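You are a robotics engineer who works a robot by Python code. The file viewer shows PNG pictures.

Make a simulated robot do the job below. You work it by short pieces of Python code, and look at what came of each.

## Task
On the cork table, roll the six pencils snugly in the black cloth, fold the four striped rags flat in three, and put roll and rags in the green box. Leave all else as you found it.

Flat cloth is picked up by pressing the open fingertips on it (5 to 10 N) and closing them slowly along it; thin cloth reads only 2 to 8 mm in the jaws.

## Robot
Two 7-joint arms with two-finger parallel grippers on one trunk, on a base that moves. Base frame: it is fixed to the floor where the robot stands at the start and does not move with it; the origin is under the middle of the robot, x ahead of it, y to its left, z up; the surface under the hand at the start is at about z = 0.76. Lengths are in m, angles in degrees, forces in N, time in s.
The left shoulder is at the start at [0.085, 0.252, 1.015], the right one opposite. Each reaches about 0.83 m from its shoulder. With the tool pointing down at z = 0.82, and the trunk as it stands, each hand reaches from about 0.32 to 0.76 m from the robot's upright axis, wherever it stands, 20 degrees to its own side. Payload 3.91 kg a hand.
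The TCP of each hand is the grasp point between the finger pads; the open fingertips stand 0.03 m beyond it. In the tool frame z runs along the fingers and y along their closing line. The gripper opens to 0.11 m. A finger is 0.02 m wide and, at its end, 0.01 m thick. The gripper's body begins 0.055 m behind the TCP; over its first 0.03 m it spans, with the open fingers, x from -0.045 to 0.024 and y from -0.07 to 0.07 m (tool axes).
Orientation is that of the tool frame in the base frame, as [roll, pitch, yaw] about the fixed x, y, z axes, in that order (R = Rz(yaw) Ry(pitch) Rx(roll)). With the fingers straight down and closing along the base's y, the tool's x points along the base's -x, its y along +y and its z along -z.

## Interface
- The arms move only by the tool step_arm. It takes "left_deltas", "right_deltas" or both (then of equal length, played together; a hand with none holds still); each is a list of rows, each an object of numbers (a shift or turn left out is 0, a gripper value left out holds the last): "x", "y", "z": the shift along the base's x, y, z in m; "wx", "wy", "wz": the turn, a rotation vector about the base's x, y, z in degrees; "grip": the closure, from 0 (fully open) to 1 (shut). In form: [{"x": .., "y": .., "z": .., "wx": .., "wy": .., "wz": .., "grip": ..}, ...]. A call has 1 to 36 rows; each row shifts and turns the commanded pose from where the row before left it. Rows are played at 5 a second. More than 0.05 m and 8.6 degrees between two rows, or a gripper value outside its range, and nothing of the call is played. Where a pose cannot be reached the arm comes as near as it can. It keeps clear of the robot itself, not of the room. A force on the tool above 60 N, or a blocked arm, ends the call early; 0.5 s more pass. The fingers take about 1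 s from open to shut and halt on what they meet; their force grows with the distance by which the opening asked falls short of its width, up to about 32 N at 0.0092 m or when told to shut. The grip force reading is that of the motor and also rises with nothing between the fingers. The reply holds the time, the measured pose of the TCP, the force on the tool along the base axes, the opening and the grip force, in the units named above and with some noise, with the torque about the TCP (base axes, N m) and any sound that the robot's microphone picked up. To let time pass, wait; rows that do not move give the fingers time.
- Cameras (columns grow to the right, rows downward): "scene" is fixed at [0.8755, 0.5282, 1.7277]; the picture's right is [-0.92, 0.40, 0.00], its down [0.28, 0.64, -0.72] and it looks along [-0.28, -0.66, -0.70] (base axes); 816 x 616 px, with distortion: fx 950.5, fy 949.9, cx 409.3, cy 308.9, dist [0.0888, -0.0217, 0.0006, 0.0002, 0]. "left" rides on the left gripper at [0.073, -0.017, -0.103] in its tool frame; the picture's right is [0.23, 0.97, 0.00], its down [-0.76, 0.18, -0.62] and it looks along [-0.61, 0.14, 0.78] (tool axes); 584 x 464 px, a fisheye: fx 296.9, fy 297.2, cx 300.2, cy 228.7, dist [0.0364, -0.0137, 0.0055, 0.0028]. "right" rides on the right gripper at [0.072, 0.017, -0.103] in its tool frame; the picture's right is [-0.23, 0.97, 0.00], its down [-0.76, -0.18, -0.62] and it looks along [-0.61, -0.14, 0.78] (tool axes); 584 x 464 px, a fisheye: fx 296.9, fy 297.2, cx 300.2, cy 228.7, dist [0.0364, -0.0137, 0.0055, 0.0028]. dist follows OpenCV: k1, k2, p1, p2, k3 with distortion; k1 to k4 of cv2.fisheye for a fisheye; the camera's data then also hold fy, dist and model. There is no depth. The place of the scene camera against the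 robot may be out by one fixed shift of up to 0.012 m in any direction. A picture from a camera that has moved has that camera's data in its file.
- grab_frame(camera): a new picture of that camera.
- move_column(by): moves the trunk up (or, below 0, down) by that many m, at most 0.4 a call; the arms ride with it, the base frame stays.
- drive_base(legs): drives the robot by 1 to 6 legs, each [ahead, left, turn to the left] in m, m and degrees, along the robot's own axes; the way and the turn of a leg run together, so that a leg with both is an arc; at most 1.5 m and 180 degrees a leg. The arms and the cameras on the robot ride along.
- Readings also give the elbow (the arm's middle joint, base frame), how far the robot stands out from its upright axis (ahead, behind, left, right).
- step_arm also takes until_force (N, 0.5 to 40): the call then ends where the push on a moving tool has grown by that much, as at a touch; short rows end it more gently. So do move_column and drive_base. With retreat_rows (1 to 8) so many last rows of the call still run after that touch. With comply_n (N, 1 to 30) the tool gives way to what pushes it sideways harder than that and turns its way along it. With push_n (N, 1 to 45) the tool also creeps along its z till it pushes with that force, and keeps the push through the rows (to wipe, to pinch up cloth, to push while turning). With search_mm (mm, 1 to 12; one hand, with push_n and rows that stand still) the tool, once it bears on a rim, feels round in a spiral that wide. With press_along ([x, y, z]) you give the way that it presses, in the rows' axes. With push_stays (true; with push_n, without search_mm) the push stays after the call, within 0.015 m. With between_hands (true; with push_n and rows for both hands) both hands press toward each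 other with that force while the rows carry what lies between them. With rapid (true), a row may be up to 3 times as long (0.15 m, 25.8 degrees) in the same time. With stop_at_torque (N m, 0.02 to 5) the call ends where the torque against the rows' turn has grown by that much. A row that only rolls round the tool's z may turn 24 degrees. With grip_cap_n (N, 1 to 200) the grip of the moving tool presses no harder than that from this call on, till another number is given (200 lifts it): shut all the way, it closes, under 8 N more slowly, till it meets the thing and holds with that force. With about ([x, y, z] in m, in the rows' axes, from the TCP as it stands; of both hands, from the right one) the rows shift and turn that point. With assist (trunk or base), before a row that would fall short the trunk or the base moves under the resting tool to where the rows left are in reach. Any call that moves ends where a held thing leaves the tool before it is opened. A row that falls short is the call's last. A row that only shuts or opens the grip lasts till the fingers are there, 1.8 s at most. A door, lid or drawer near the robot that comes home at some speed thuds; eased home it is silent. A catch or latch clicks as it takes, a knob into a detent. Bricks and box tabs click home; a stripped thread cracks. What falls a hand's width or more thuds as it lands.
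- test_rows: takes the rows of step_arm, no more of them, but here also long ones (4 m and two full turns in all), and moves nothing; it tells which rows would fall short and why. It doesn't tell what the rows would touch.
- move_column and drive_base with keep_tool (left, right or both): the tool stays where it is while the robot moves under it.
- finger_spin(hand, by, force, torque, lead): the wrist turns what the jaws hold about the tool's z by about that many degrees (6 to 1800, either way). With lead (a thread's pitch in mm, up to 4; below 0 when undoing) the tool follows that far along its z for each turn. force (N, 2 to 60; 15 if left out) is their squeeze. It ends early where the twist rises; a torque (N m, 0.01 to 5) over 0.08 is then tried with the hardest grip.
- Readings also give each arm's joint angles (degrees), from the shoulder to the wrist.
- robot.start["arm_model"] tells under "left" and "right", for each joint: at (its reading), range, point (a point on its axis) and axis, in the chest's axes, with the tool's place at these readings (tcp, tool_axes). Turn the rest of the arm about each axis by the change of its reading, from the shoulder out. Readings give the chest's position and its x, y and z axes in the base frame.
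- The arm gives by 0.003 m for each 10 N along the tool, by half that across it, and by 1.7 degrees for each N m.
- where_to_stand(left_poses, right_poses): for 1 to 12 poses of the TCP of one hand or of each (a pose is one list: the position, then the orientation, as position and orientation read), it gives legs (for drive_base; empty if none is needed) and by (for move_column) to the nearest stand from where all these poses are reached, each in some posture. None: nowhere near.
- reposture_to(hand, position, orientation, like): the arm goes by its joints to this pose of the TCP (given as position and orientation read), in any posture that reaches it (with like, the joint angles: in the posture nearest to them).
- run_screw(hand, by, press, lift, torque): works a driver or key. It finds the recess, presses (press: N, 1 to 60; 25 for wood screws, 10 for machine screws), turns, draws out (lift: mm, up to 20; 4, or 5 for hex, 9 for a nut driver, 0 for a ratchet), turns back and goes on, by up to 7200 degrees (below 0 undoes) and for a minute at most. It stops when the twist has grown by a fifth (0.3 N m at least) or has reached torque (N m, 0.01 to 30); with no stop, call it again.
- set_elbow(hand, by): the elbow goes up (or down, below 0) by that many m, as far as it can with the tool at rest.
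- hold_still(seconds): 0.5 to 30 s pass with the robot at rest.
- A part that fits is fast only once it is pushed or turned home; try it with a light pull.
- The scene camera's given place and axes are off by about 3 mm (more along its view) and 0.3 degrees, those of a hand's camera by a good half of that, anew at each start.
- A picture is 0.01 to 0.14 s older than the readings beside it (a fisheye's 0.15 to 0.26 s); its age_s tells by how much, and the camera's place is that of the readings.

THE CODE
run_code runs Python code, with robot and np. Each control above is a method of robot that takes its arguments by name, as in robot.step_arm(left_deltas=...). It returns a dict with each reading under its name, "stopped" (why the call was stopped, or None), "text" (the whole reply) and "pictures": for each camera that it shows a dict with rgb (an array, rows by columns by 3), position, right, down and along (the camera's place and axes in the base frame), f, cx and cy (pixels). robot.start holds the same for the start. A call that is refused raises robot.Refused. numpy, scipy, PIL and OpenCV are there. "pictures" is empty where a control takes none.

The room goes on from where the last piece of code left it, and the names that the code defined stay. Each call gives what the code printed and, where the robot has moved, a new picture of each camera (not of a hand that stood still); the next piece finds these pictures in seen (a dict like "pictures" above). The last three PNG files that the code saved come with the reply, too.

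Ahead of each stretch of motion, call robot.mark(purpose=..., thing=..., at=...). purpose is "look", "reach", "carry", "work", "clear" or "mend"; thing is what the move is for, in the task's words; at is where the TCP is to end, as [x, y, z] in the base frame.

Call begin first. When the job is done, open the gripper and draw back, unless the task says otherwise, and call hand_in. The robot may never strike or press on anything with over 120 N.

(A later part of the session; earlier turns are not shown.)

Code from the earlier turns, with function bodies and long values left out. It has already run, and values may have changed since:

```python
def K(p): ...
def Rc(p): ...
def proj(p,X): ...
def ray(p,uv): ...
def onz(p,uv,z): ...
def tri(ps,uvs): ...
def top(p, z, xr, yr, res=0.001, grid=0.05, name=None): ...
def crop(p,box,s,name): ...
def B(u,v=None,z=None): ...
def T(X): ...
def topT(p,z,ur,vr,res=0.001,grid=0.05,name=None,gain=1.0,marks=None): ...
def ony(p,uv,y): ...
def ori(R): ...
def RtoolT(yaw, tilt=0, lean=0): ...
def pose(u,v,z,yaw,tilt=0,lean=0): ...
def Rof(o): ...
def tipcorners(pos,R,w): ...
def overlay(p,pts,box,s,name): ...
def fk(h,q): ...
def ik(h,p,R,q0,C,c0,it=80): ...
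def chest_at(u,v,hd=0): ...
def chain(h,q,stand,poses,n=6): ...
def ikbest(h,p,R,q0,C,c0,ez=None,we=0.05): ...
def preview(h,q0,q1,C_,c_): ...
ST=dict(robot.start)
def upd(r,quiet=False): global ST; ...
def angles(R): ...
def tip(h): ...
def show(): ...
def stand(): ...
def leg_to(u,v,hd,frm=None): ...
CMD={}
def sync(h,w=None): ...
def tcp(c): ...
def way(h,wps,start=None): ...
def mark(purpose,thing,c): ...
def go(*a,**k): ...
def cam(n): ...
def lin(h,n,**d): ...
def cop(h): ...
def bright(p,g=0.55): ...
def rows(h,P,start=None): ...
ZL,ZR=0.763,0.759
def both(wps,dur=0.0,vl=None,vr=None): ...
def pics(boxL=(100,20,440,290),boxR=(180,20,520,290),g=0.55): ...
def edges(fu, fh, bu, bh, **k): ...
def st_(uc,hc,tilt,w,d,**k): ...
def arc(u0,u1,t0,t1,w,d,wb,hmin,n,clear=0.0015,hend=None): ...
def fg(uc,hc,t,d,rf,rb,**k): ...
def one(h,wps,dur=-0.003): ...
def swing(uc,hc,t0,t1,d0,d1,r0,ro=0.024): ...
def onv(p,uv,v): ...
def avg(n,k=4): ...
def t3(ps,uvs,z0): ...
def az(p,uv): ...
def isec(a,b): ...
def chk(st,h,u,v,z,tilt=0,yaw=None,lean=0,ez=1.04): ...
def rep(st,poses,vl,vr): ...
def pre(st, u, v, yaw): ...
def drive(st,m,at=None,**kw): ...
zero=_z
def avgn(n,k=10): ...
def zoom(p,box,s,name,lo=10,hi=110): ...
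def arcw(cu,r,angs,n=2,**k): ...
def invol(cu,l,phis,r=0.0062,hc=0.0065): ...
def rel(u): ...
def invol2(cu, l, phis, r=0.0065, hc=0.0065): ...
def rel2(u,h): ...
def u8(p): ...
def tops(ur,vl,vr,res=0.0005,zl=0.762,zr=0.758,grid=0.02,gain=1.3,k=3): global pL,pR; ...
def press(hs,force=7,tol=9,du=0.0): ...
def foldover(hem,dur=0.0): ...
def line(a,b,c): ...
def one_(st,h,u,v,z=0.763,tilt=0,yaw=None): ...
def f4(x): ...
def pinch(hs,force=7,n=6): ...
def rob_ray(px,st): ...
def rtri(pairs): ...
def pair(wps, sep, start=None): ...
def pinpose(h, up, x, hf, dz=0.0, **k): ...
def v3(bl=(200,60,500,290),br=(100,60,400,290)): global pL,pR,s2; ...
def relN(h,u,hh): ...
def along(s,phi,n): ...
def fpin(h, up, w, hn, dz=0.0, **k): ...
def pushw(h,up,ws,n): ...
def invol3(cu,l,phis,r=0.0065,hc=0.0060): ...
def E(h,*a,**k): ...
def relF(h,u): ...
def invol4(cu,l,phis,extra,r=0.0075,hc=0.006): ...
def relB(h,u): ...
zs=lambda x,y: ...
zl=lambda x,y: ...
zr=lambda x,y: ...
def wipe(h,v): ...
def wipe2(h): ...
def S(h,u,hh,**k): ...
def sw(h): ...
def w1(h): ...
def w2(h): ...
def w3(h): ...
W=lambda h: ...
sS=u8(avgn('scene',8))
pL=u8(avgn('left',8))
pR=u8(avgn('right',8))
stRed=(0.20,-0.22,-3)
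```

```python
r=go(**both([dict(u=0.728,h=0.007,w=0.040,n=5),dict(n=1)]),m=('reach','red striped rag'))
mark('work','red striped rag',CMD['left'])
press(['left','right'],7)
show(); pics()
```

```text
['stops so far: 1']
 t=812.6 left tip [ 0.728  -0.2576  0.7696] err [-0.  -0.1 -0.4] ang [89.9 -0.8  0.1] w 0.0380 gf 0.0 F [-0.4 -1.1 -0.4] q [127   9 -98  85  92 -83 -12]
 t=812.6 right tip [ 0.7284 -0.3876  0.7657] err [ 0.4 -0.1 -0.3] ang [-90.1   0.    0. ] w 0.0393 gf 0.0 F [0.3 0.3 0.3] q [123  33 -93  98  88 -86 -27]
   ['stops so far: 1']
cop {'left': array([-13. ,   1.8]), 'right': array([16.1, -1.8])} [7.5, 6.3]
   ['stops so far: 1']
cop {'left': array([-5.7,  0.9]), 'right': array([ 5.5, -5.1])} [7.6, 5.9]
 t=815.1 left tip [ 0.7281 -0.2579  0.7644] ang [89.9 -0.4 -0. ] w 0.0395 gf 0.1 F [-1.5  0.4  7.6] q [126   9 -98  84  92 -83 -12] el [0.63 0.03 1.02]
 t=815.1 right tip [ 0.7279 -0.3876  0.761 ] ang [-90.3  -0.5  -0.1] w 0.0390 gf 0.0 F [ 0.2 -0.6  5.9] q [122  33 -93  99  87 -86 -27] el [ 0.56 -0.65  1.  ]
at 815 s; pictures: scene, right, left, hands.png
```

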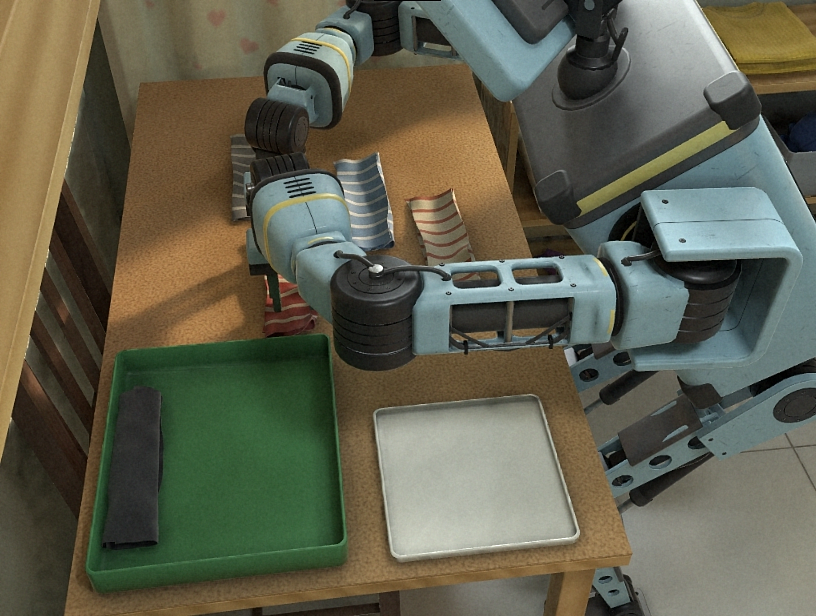

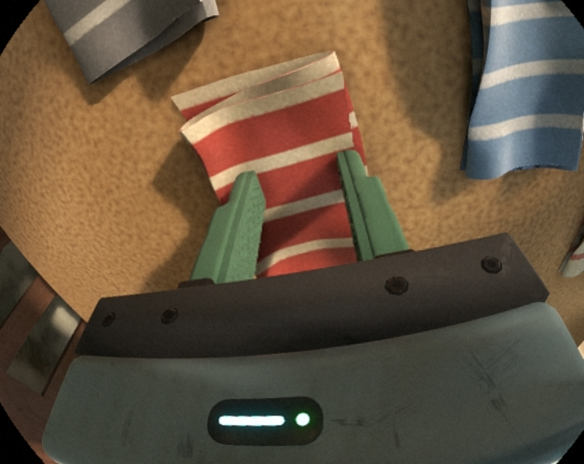

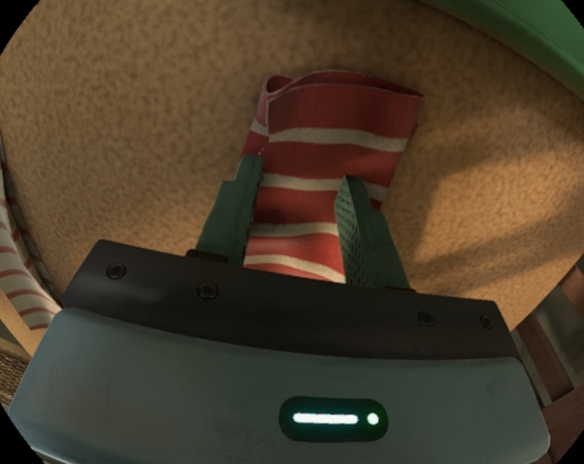

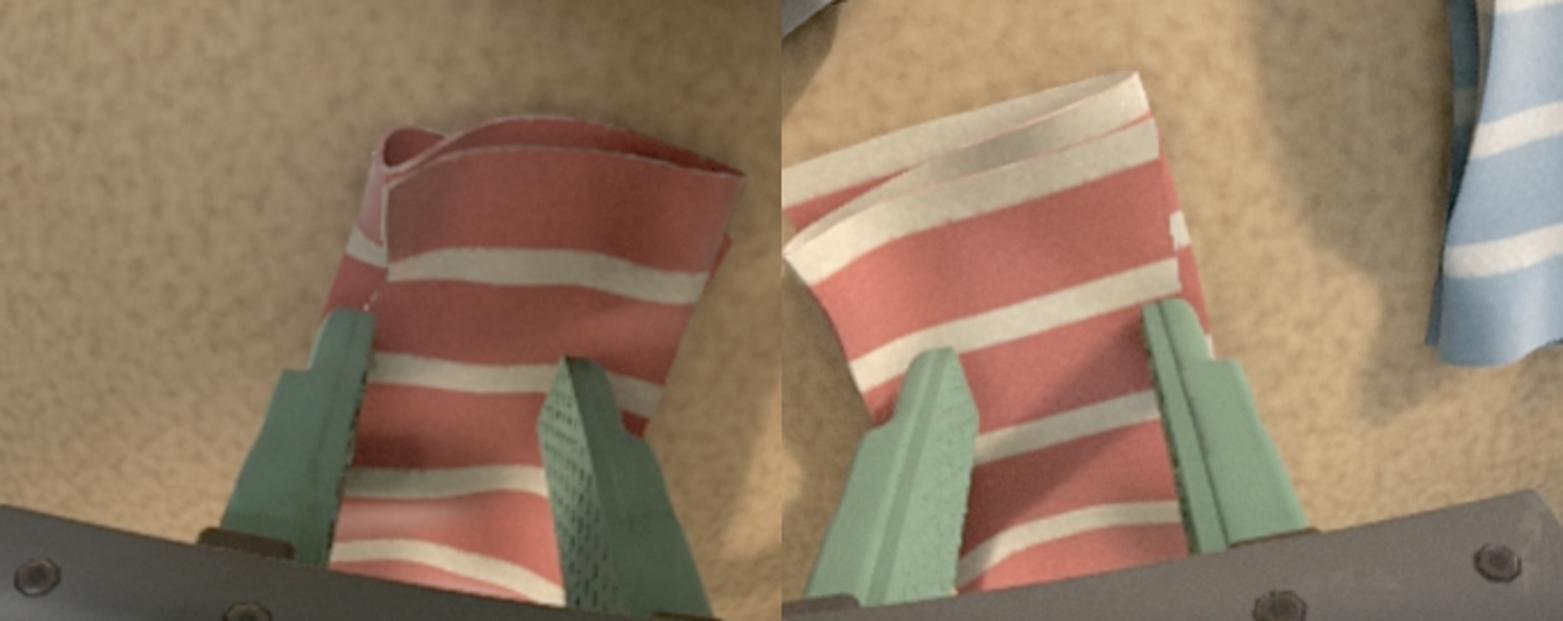

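```python
def pinch2(hs,force=7,n=6,cap=16,wl=0.016):
    K_={'left':'L','right':'R'}; P={}
    for h in hs:
        c=CMD[h].copy(); ws=list(np.linspace(c[6],wl,n+1)[1:])+[0.0,0.0,0.0]
        P[K_[h]]=np.array([np.r_[c[:6],w] for w in ws])
    return go(**P,push_n=force,grip_cap_n=cap)
r=pinch2(['left','right'],7); pics()
```

```text
['stops so far: 1']
 t=818.3 left tip [ 0.7277 -0.2588  0.7646] err [0. 0. 0.] ang [89.9 -0.4 -0. ] w 0.0039 gf 15.3 F [ 0.5 -1.5  7.4] q [126   9 -98  84  92 -83 -12]
 t=818.3 right tip [ 0.7278 -0.3871  0.7607] err [0. 0. 0.] ang [-90.2  -0.9   0.1] w 0.0023 gf 16.6 F [0.1 1.6 6.3] q [122  33 -93  99  86 -86 -27]
at 818 s; pictures: scene, right, left, hands.png
```

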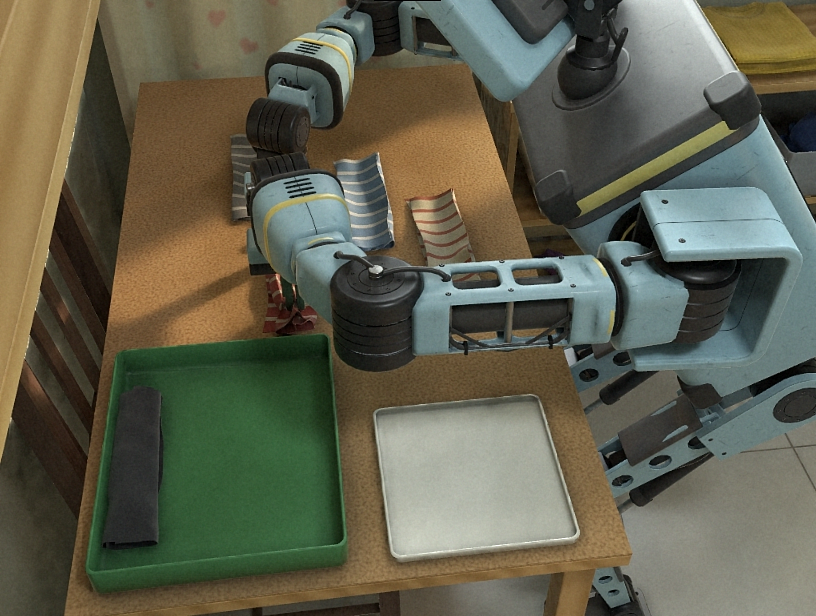

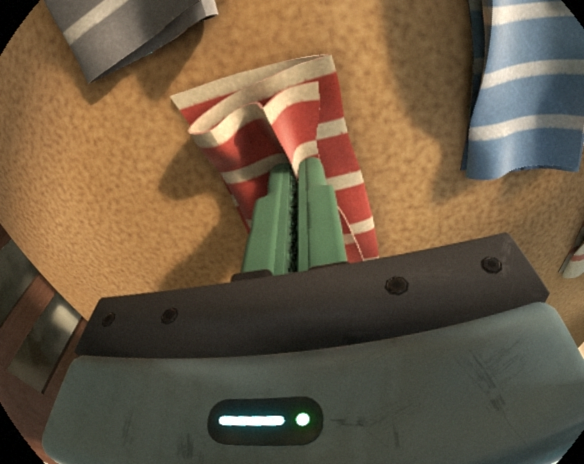

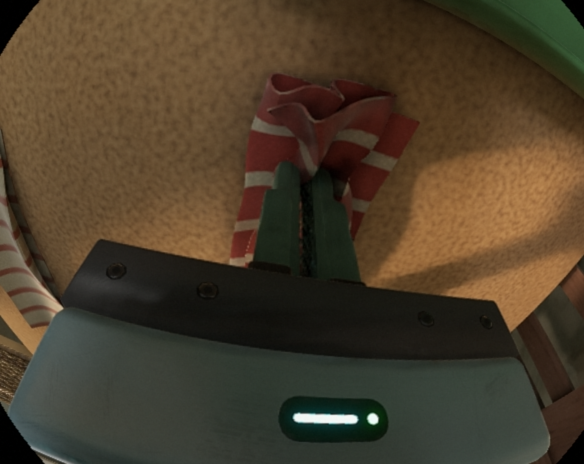

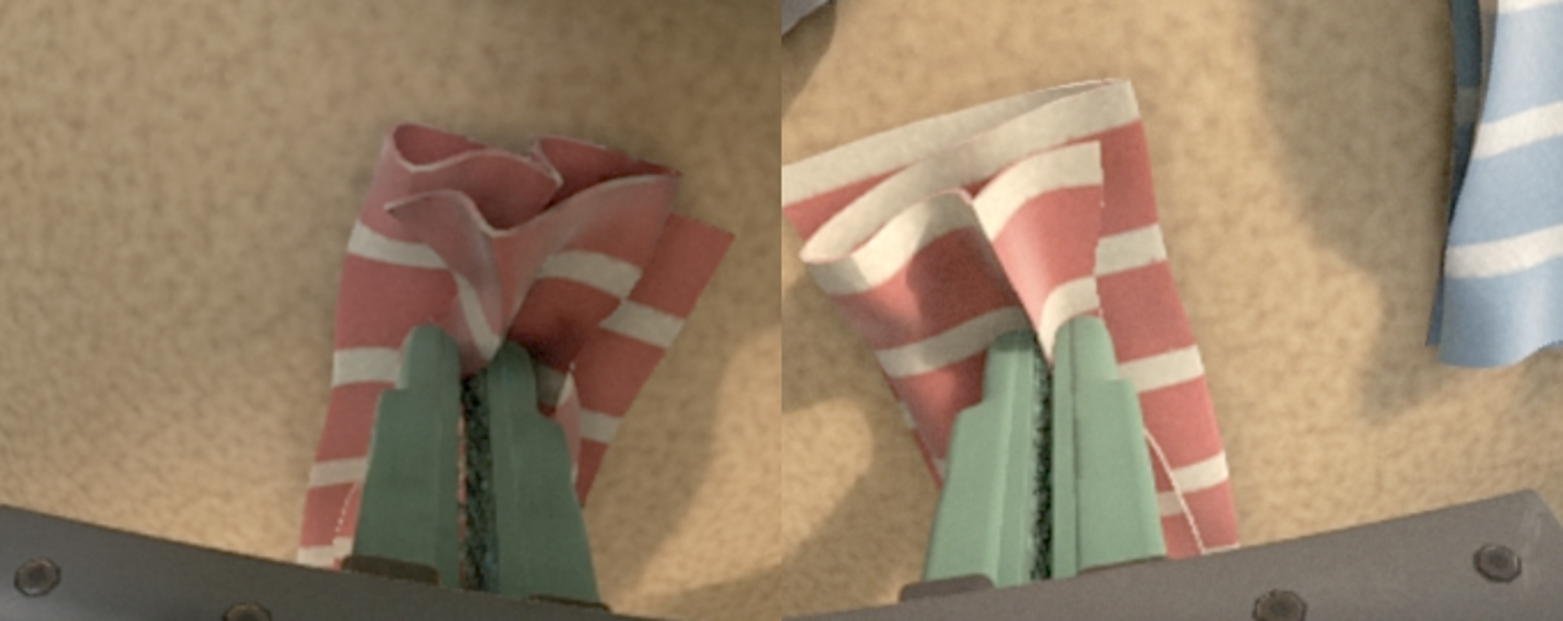

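```python
for h in ('left','right'): CMD[h][6]=0.0
cl,cr=CMD['left'].copy(),CMD['right'].copy()
ws=[0.0,0.0,0.013,0.018,0.023,0.028,0.033,0.038,0.043,0.043,0.043]
dvr=[-0.004,-0.008]+[-0.009]*9
L=np.array([np.r_[cl[0],cl[1],cl[2:6],w] for w in ws]); R=np.array([np.r_[cr[0],cr[1]+d,cr[2:6],w] for w,d in zip(ws,dvr)])
r=go(L=L,R=R,push_n=5,m=('mend','red striped rag')); pics()
```

```text
['stops so far: 1']
 t=820.8 left tip [ 0.7273 -0.2586  0.7645] err [0. 0. 0.] ang [89.9 -0.4 -0.1] w 0.0419 gf 0.1 F [-2.3 -1.2  6. ] q [126   9 -97  84  92 -83 -12]
 t=820.8 right tip [ 0.7278 -0.3959  0.7609] err [0. 0. 0.] ang [-90.   -0.7  -0.1] w 0.0426 gf 0.0 F [1.  1.7 4.2] q [122  34 -92  99  86 -86 -28]
at 821 s; pictures: scene, right, left, hands.png
```

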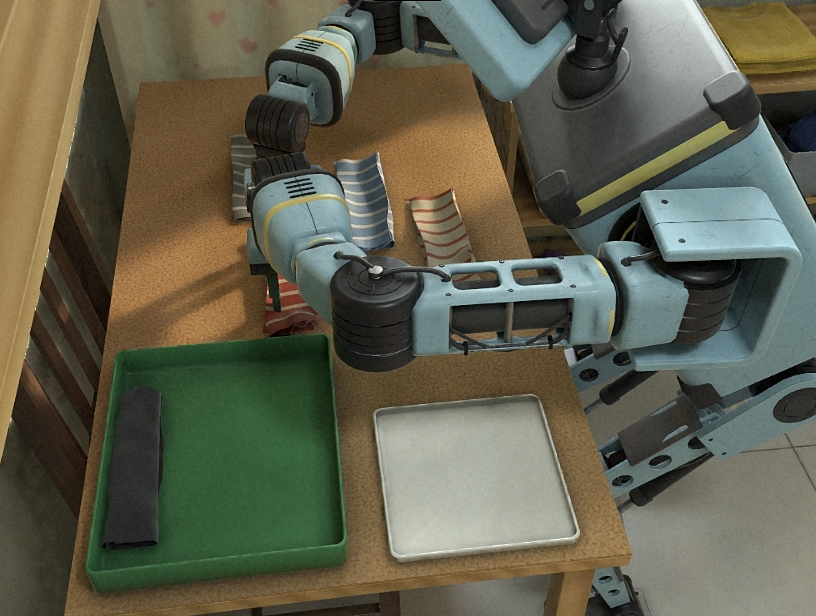

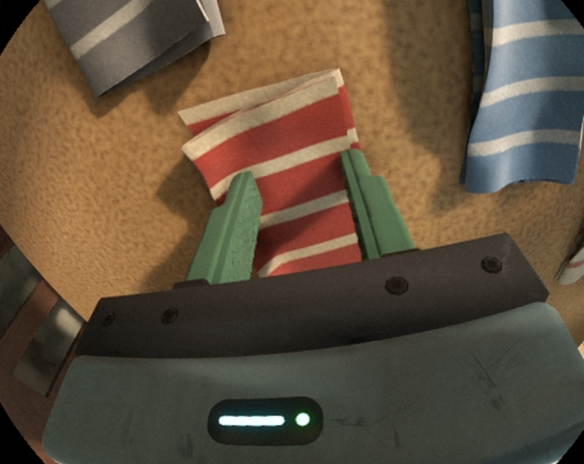

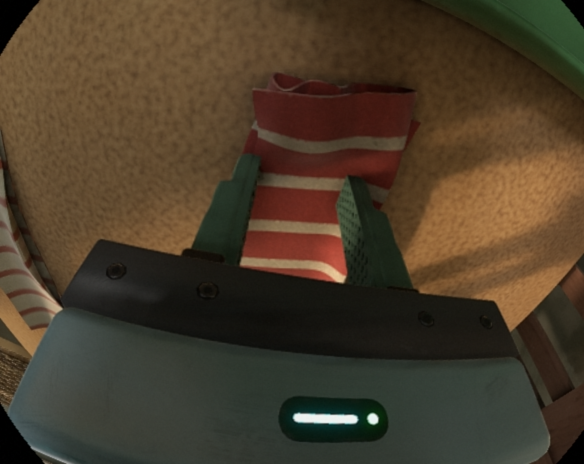

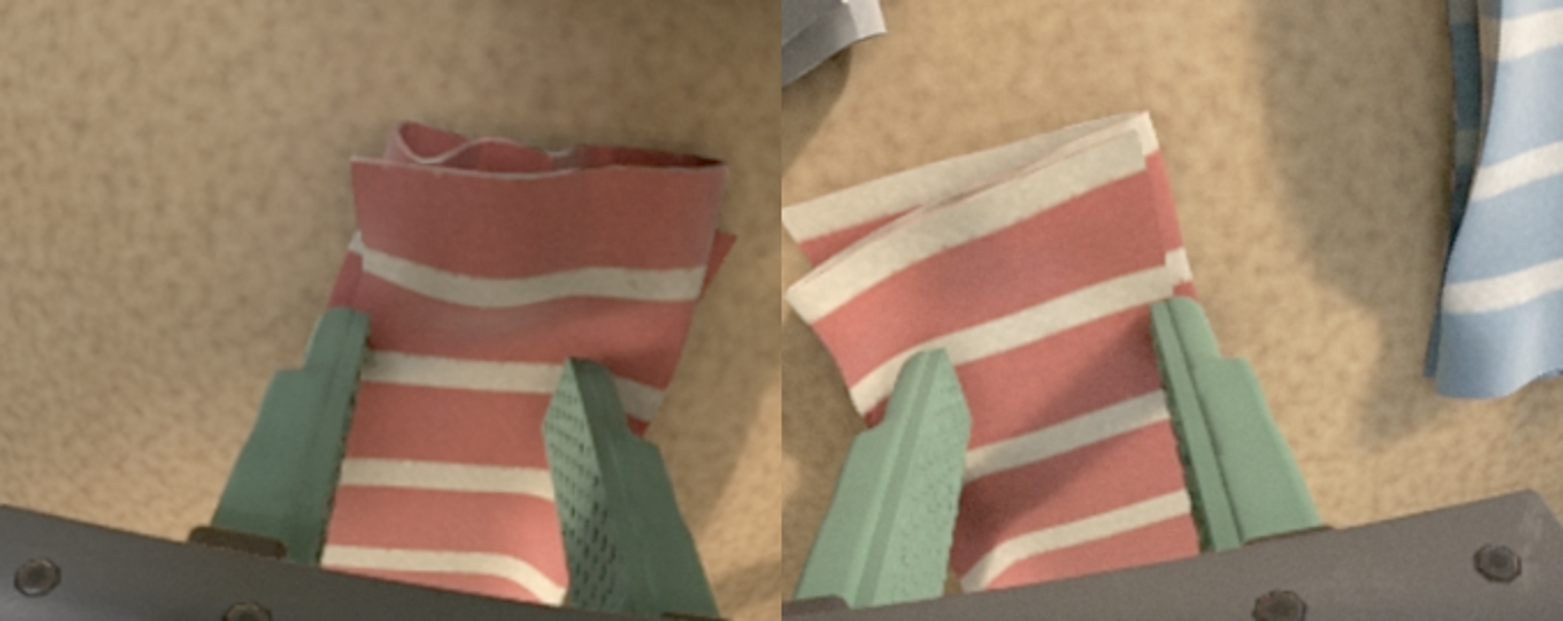

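```python
for h in ('left','right'): CMD[h][6]=0.043
r=go(**both([dict(h=0.018,n=2),dict(u=0.704,h=0.035,tilt=-1.5,n=3),dict(n=1)],vl=-0.259,vr=-0.392),m=('reach','red striped rag'))
tops((0.66,0.80),(-0.33,-0.17),(-0.48,-0.32),res=0.0003,zl=0.767,zr=0.763,gain=1.2); pics()
```

```text
['stops so far: 1']
 t=822.3 left tip [ 0.7053 -0.2583  0.7956] err [ 1.3  0.7 -2.4] ang [90.  -1.7 -0.2] w 0.0424 gf 0.1 F [ 0.1 -0.9 -0.4] q [129  10 -95  91  92 -85  -7]
 t=822.3 right tip [ 0.7041 -0.3922  0.7915] err [ 0.1 -0.2 -2.5] ang [-90.1  -1.3  -0.2] w 0.0429 gf 0.1 F [0.4 0.6 0.2] q [124  36 -90 106  88 -89 -23]
at 822 s; pictures: scene, right, left, top.png, hands.png
```

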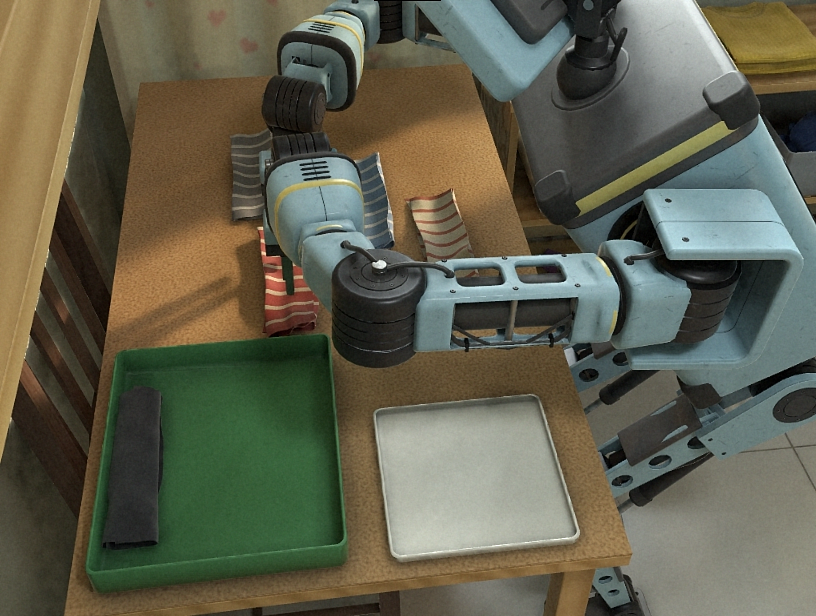

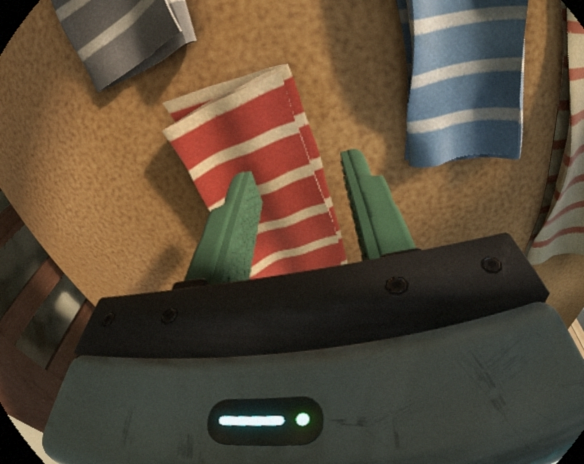

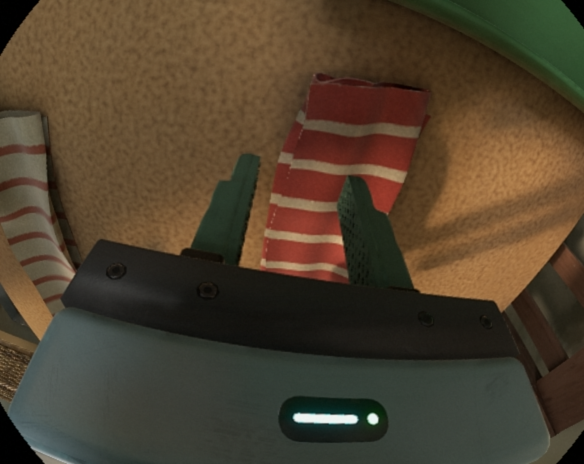

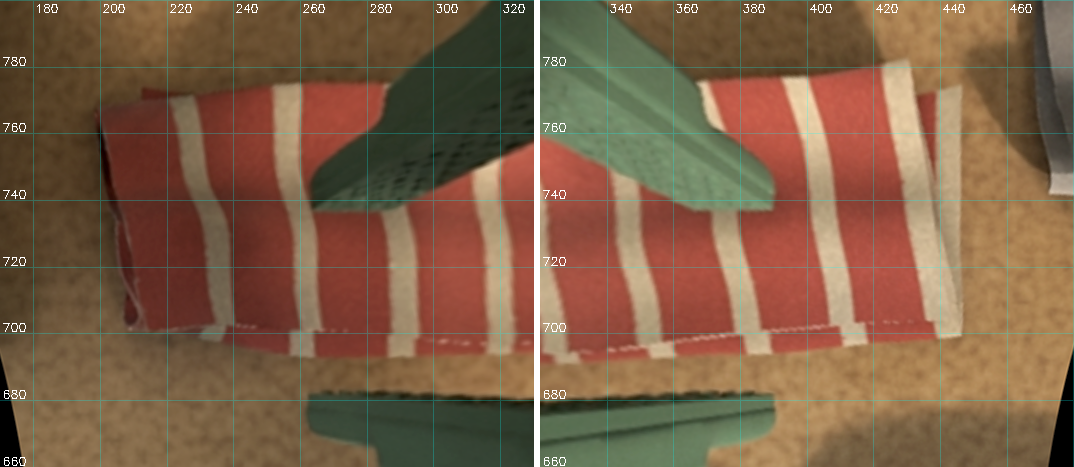

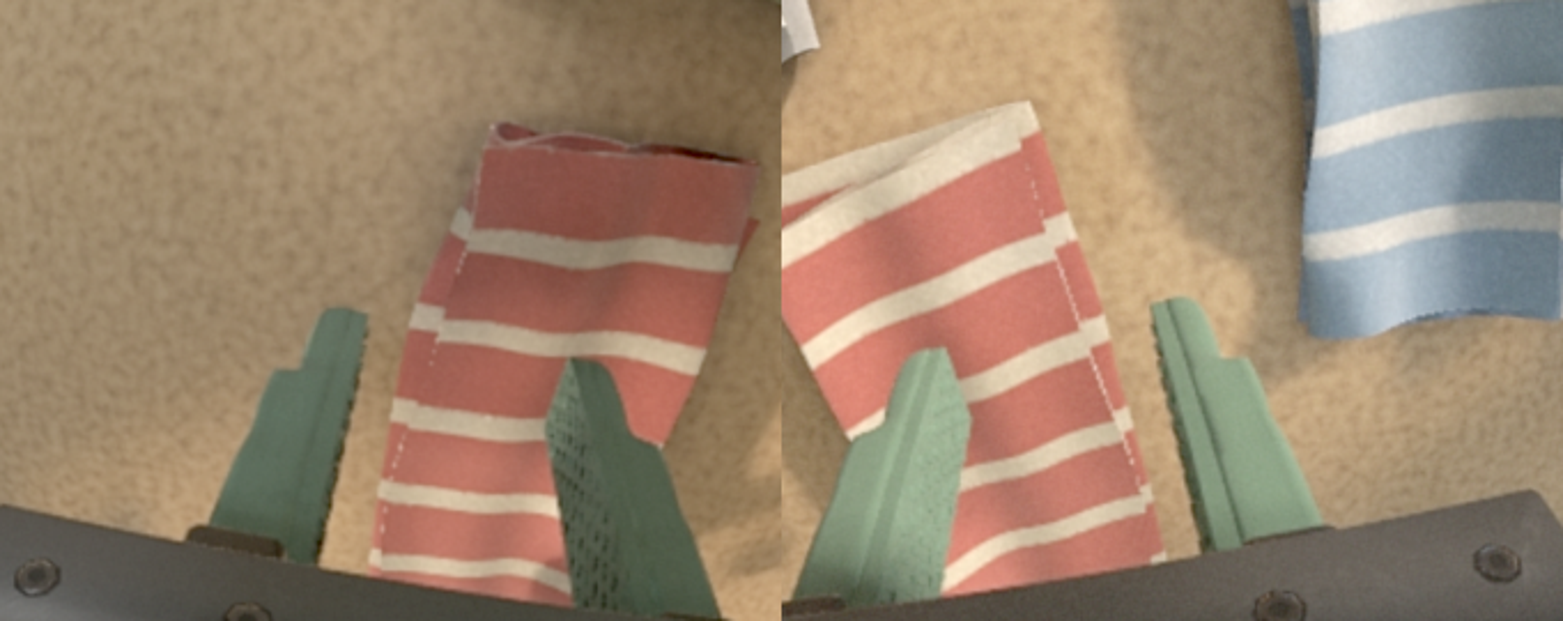

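```python
def sweep(hs,force=6,n=6,cap=16,wl=0.016,wend=0.006):
    K_={'left':'L','right':'R'}; P={}
    for h in hs:
        c=CMD[h].copy(); w0=c[6]; yaw=np.radians(c[3]-(90 if h=='left' else -90)); f=np.array([np.cos(yaw),np.sin(yaw)])
        ws=list(np.linspace(w0,wl,n+1)[1:]); rows_=[]
        for w in ws: rows_.append(np.r_[c[:2]+f*(w0-w)/2,c[2:6],w])
        for i in range(3): rows_.append(np.r_[c[:2]+f*(w0-wend)/2,c[2:6],0.0])
        P[K_[h]]=np.array(rows_)
    r=go(**P,push_n=force,grip_cap_n=cap)
    for h in hs: CMD[h][6]=0.0
    return r
r=go(**both([dict(u=0.7065,h=0.006,tilt=-2.6,w=0.043,n=3),dict(n=1)]),m=('reach','red striped rag'))
zero(); mark('work','red striped rag',CMD['left'])
go(L=[dict(dz=-0.002,n=1),dict(n=5)],R=[dict(dz=-0.002,n=1),dict(n=5)],push_n=6,quiet=True)
print({h:cop(h) for h in ('left','right')}); show(); pics()
```

```text
['stops so far: 1']
 t=823.3 left tip [ 0.7075 -0.2582  0.7657] err [ 1.   0.8 -3.3] ang [90.  -2.8 -0.2] w 0.0424 gf 0.0 F [-0.2 -1.2 -0.1] q [127  10 -98  91  89 -82  -6]
 t=823.3 right tip [ 0.7063 -0.3927  0.7625] err [-0.2 -0.7 -2.5] ang [-90.1  -2.4  -0. ] w 0.0429 gf 0.0 F [0.4 0.6 0.5] q [121  37 -92 106  84 -86 -23]
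   ['stops so far: 1']
{'left': array([ 3.2, -7.2]), 'right': array([-1.8,  0.6])}
 t=824.7 left tip [ 0.7076 -0.2583  0.7628] ang [90.  -3.  -0.3] w 0.0424 gf 0.0 F [-0.4  0.1  6.2] q [126  10 -98  91  89 -82  -6] el [0.63 0.04 1.02]
 t=824.7 right tip [ 0.7066 -0.3924  0.7593] ang [-90.1  -2.6  -0.1] w 0.0429 gf 0.1 F [ 0.1 -0.7  6.3] q [121  36 -92 106  83 -86 -23] el [ 0.55 -0.66  1.  ]
at 825 s; pictures: scene, right, left, hands.png
```

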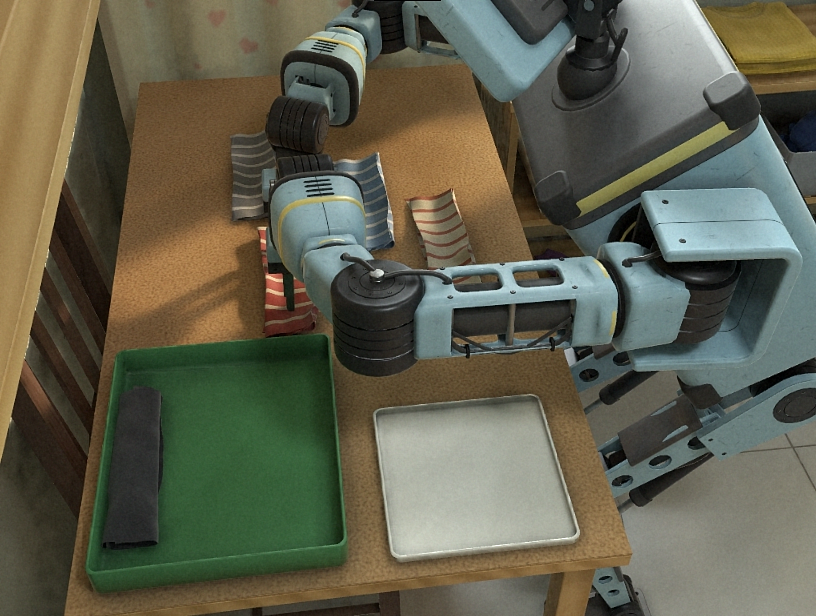

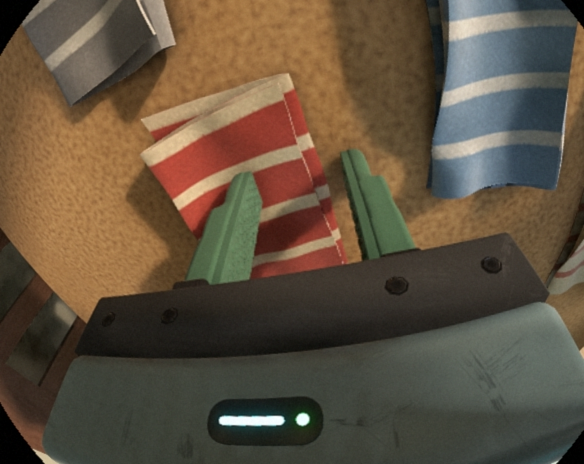

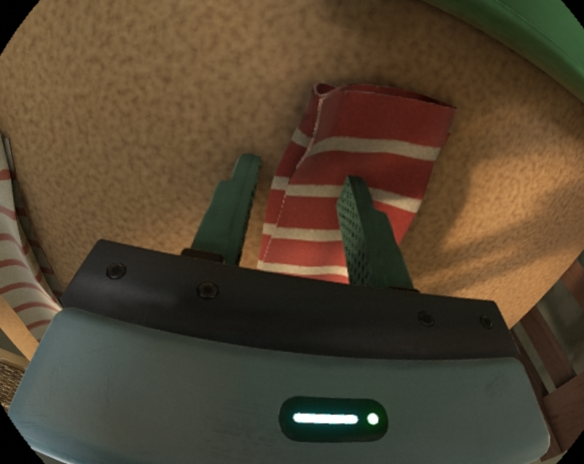

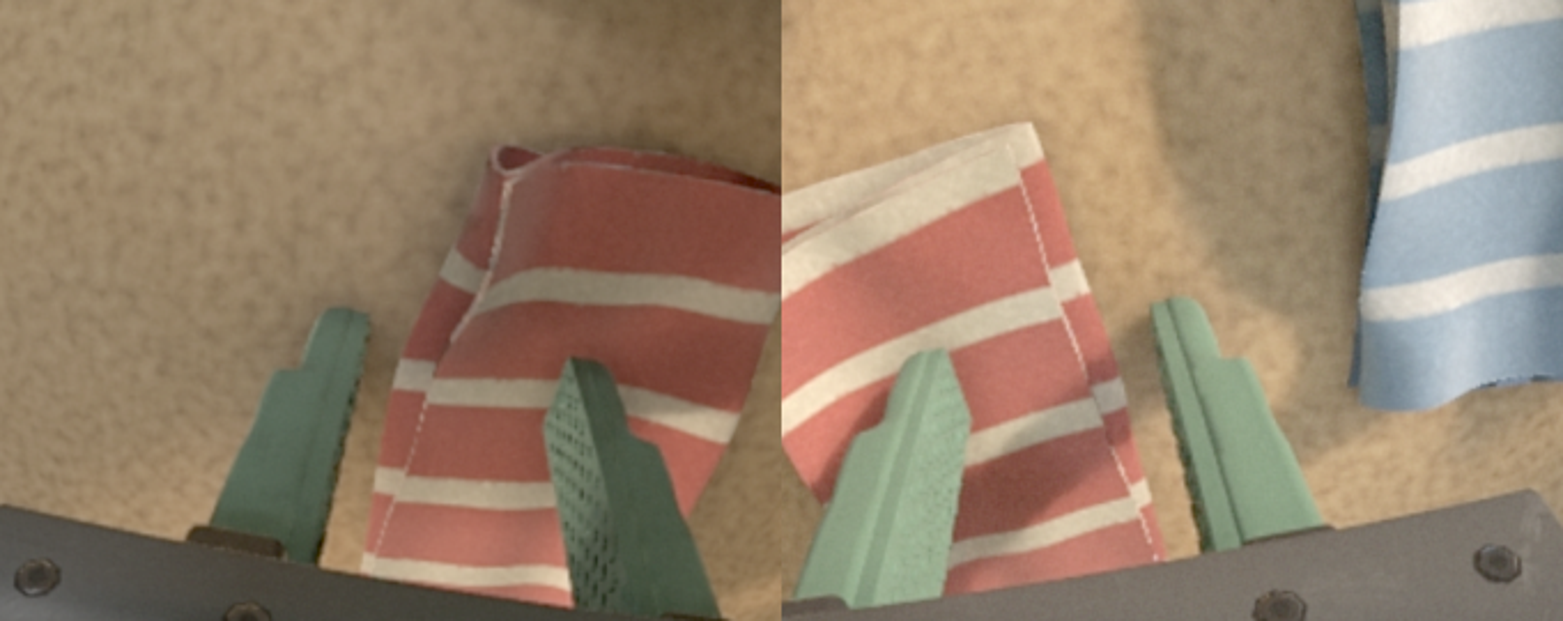

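```python
for h in ('left','right'): CMD[h][6]=0.043
r=sweep(['left','right'],6,n=6); pics()
```

```text
['stops so far: 1']
 t=827.0 left tip [ 0.7256 -0.2601  0.7644] err [0. 0. 0.] ang [90.1 -3.2 -0.3] w 0.0039 gf 24.2 F [-1.6 -3.1  7.2] q [126   9 -98  87  89 -82  -9]
 t=827.0 right tip [ 0.725  -0.3914  0.7605] err [0. 0. 0.] ang [-90.   -2.6   0.3] w 0.0031 gf 32.4 F [-1.2  1.5  5.7] q [121  35 -91 102  84 -86 -26]
at 827 s; pictures: scene, right, left, hands.png
```

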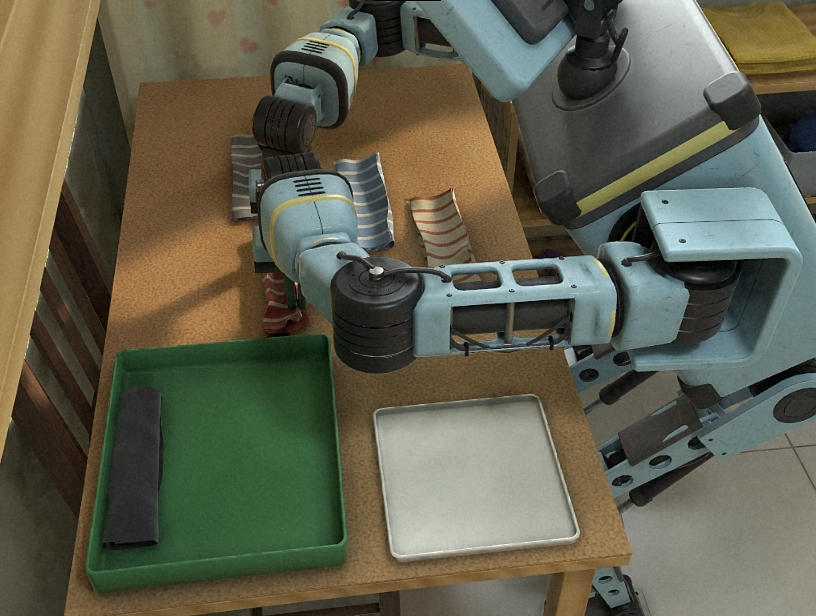

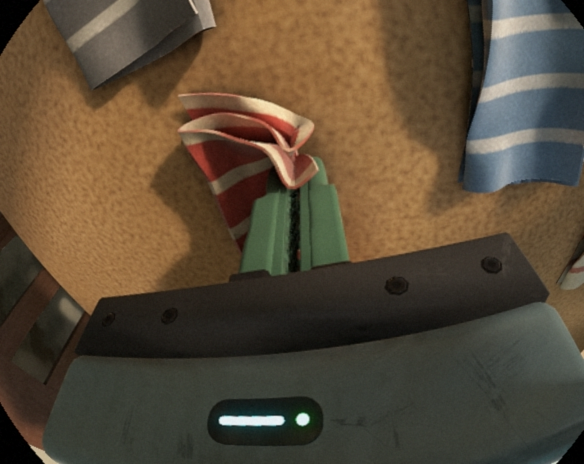

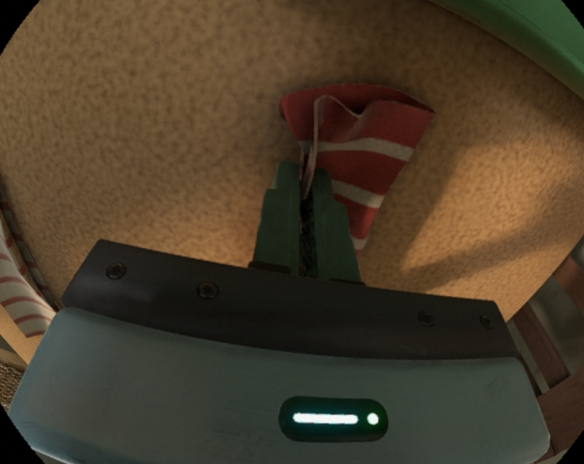

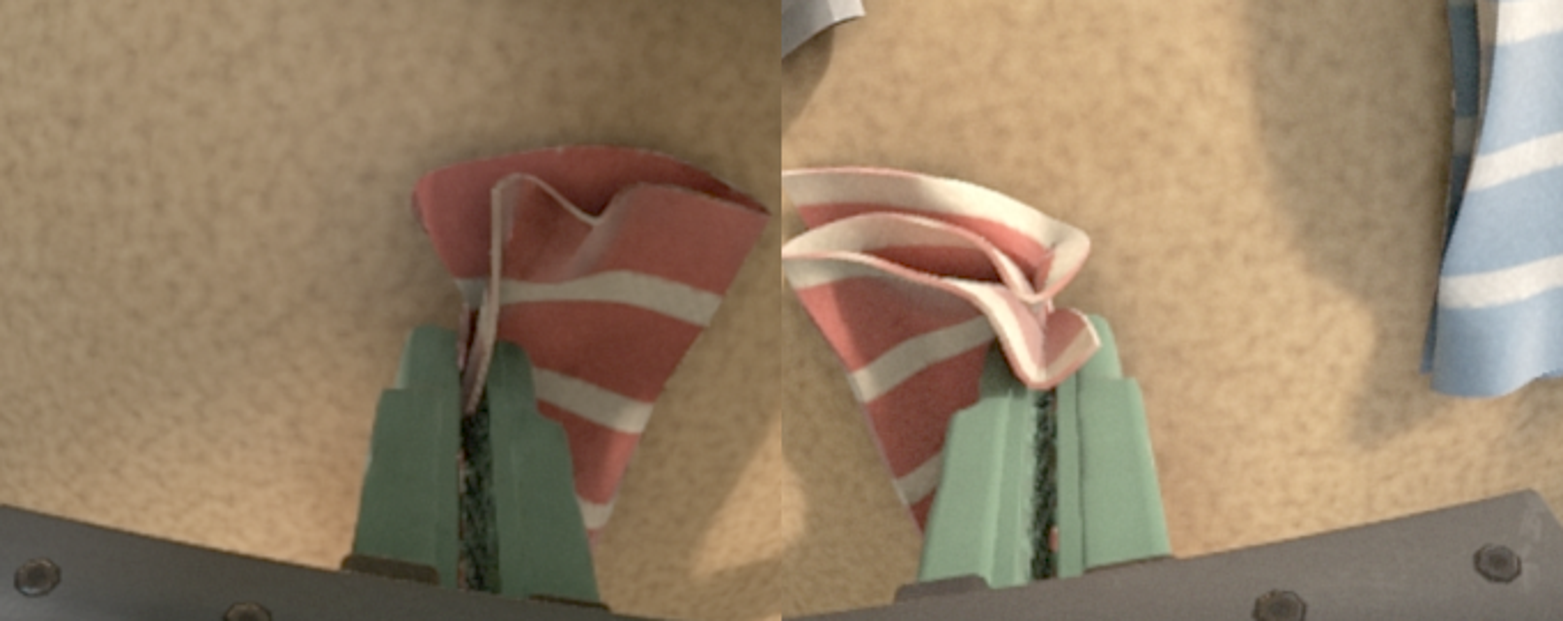

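```python
for h in ('left','right'): CMD[h][6]=0.0; CMD[h][2]-=0.002
r=go(L=[dict(dz=0.012,n=2),dict(dz=0.033,du=0.008,n=4)],R=[dict(dz=0.012,n=2),dict(dz=0.033,du=0.008,n=4)],m=('carry','red striped rag'))
pics(); s=u8(avgn('scene',3)); zoom(s,(230,200,350,350),6,'s.png',5,200)
```

```text
['stops so far: 1']
 t=828.6 left tip [ 0.7341 -0.2587  0.8055] err [ 0.5  1.4 -1.9] ang [90.  -3.2 -0.3] w 0.0036 gf 14.2 F [-0.  -2.4 -0.6] q [129  10 -94  86  92 -86 -11]
 t=828.6 right tip [ 0.7329 -0.3922  0.8021] err [-0.1 -0.8 -1.4] ang [-90.1  -2.4   0.3] w 0.0034 gf 16.8 F [0.4 1.7 0.2] q [124  34 -88 100  88 -90 -27]
at 829 s; pictures: scene, right, left, hands.png, s.png
```

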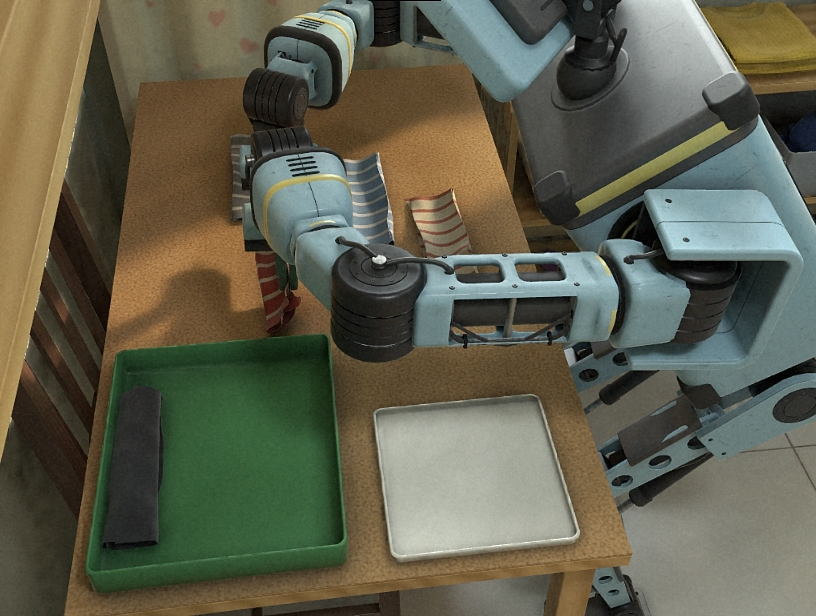

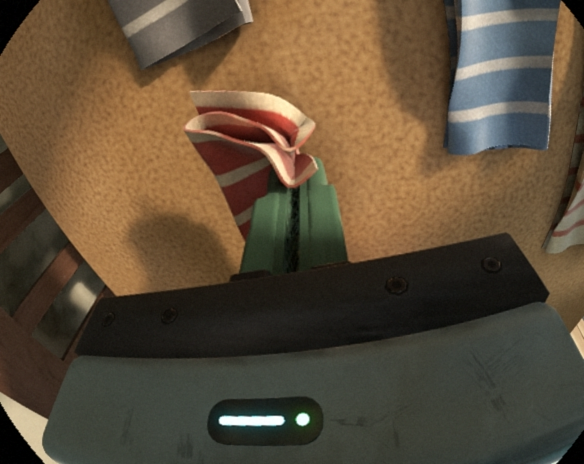

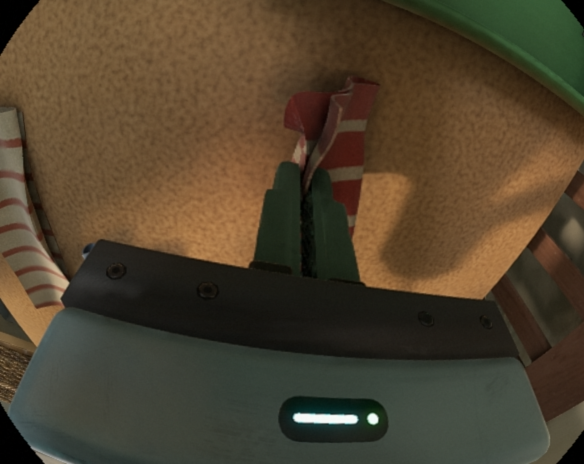

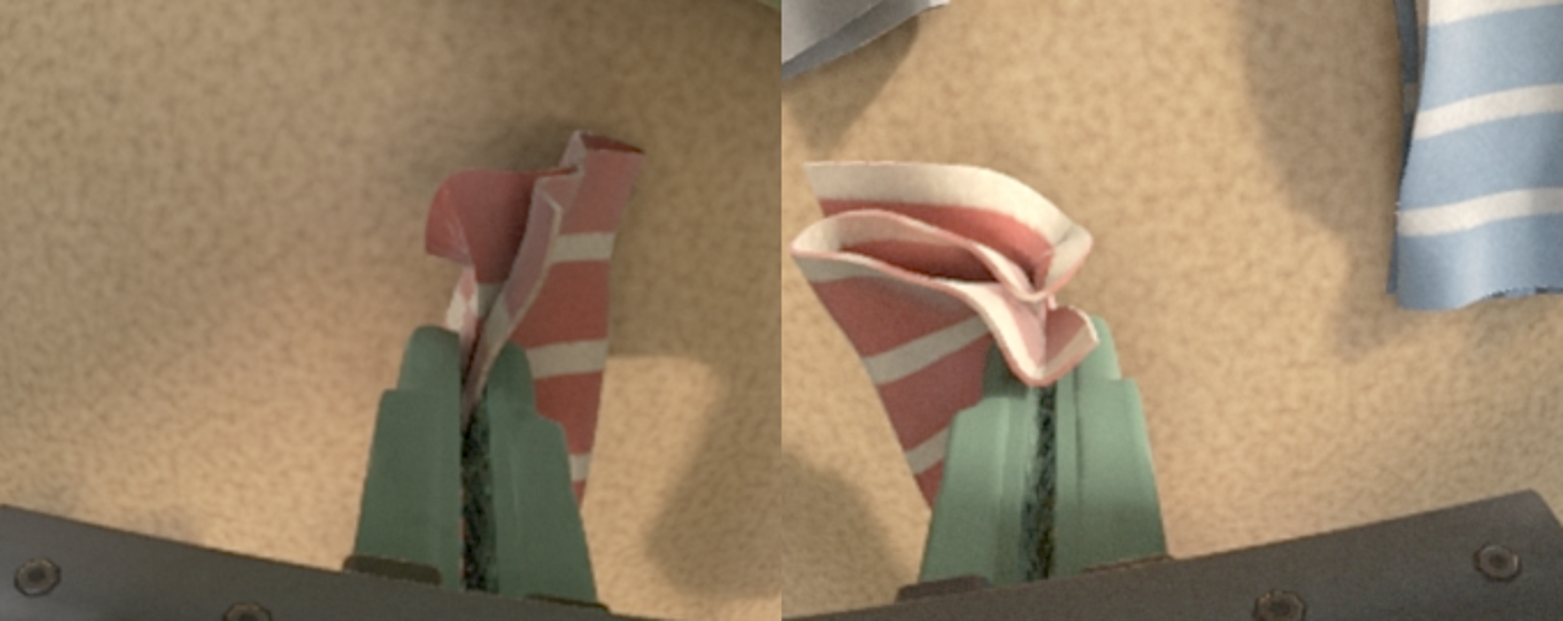

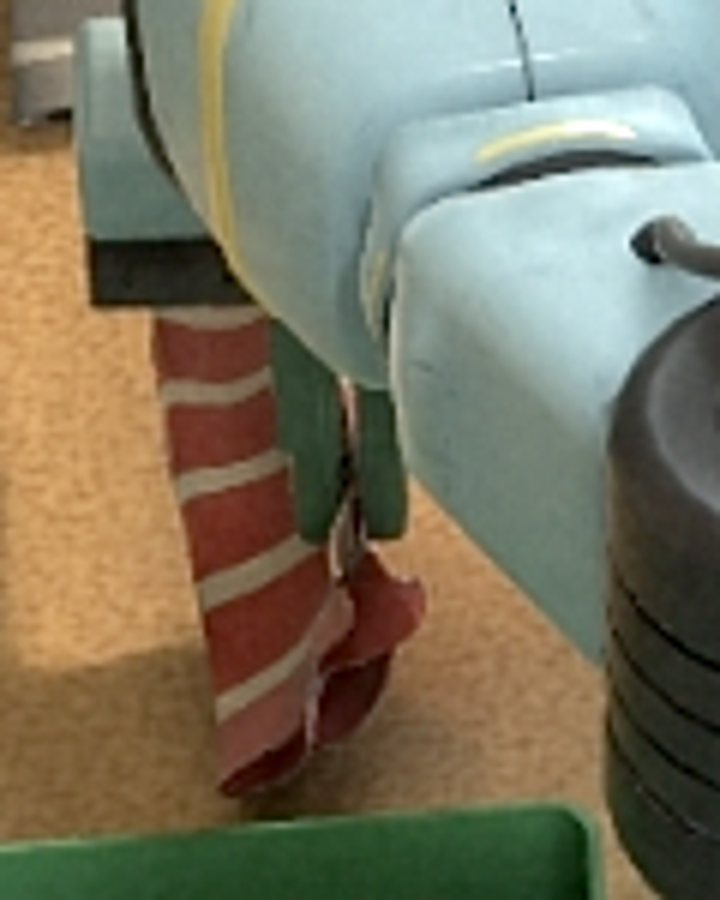

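```python
r=go(**pair([dict(h=0.125,du=0.03,dv=0.04,n=6)],None),m=('carry','red striped rag'))
stBox=(0.252,-0.134,6.5)
drive(stBox,('carry','red striped rag'),at=(0.80,-0.04,ZL+0.125))
show()
P=pair([dict(u=0.858,v=-0.001,rot=0,h=0.080,n=8),dict(n=1)],None)
go(**P,test=True)
```

```text
['stops so far: 1']
 t=830.5 left tip [ 0.7638 -0.2181  0.8869] err [ 0.2  1.9 -1. ] ang [90.  -2.9  0.1] w 0.0036 gf 14.4 F [-0.  -2.9 -0.7] q [136  14 -90  82  98 -93 -19]
 t=830.5 right tip [ 0.7632 -0.3526  0.883 ] err [ 0.2 -1.2 -1. ] ang [-90.1  -2.4  -0.2] w 0.0034 gf 16.6 F [0.3 2.2 0.4] q [132  25 -85  88  94 -97 -29]
stopped None stand [ 0.245 -0.137  6.6  ]
 t=832.2 left tip [ 0.8011 -0.0454  0.8861] ang [99.2 -2.8  0.7] w 0.0036 gf 14.7 F [ 0.3 -2.2 -0.8] q [136  14 -90  82  98 -93 -19] el [0.62 0.21 1.08]
 t=832.2 right tip [ 0.8215 -0.1779  0.8827] ang [-80.9  -2.4   0.2] w 0.0034 gf 16.3 F [0.1 1.9 0.4] q [131  25 -85  88  94 -97 -29] el [ 0.68 -0.45  1.06]
every row is in reach
at 832 s; pictures: scene, right, left
```

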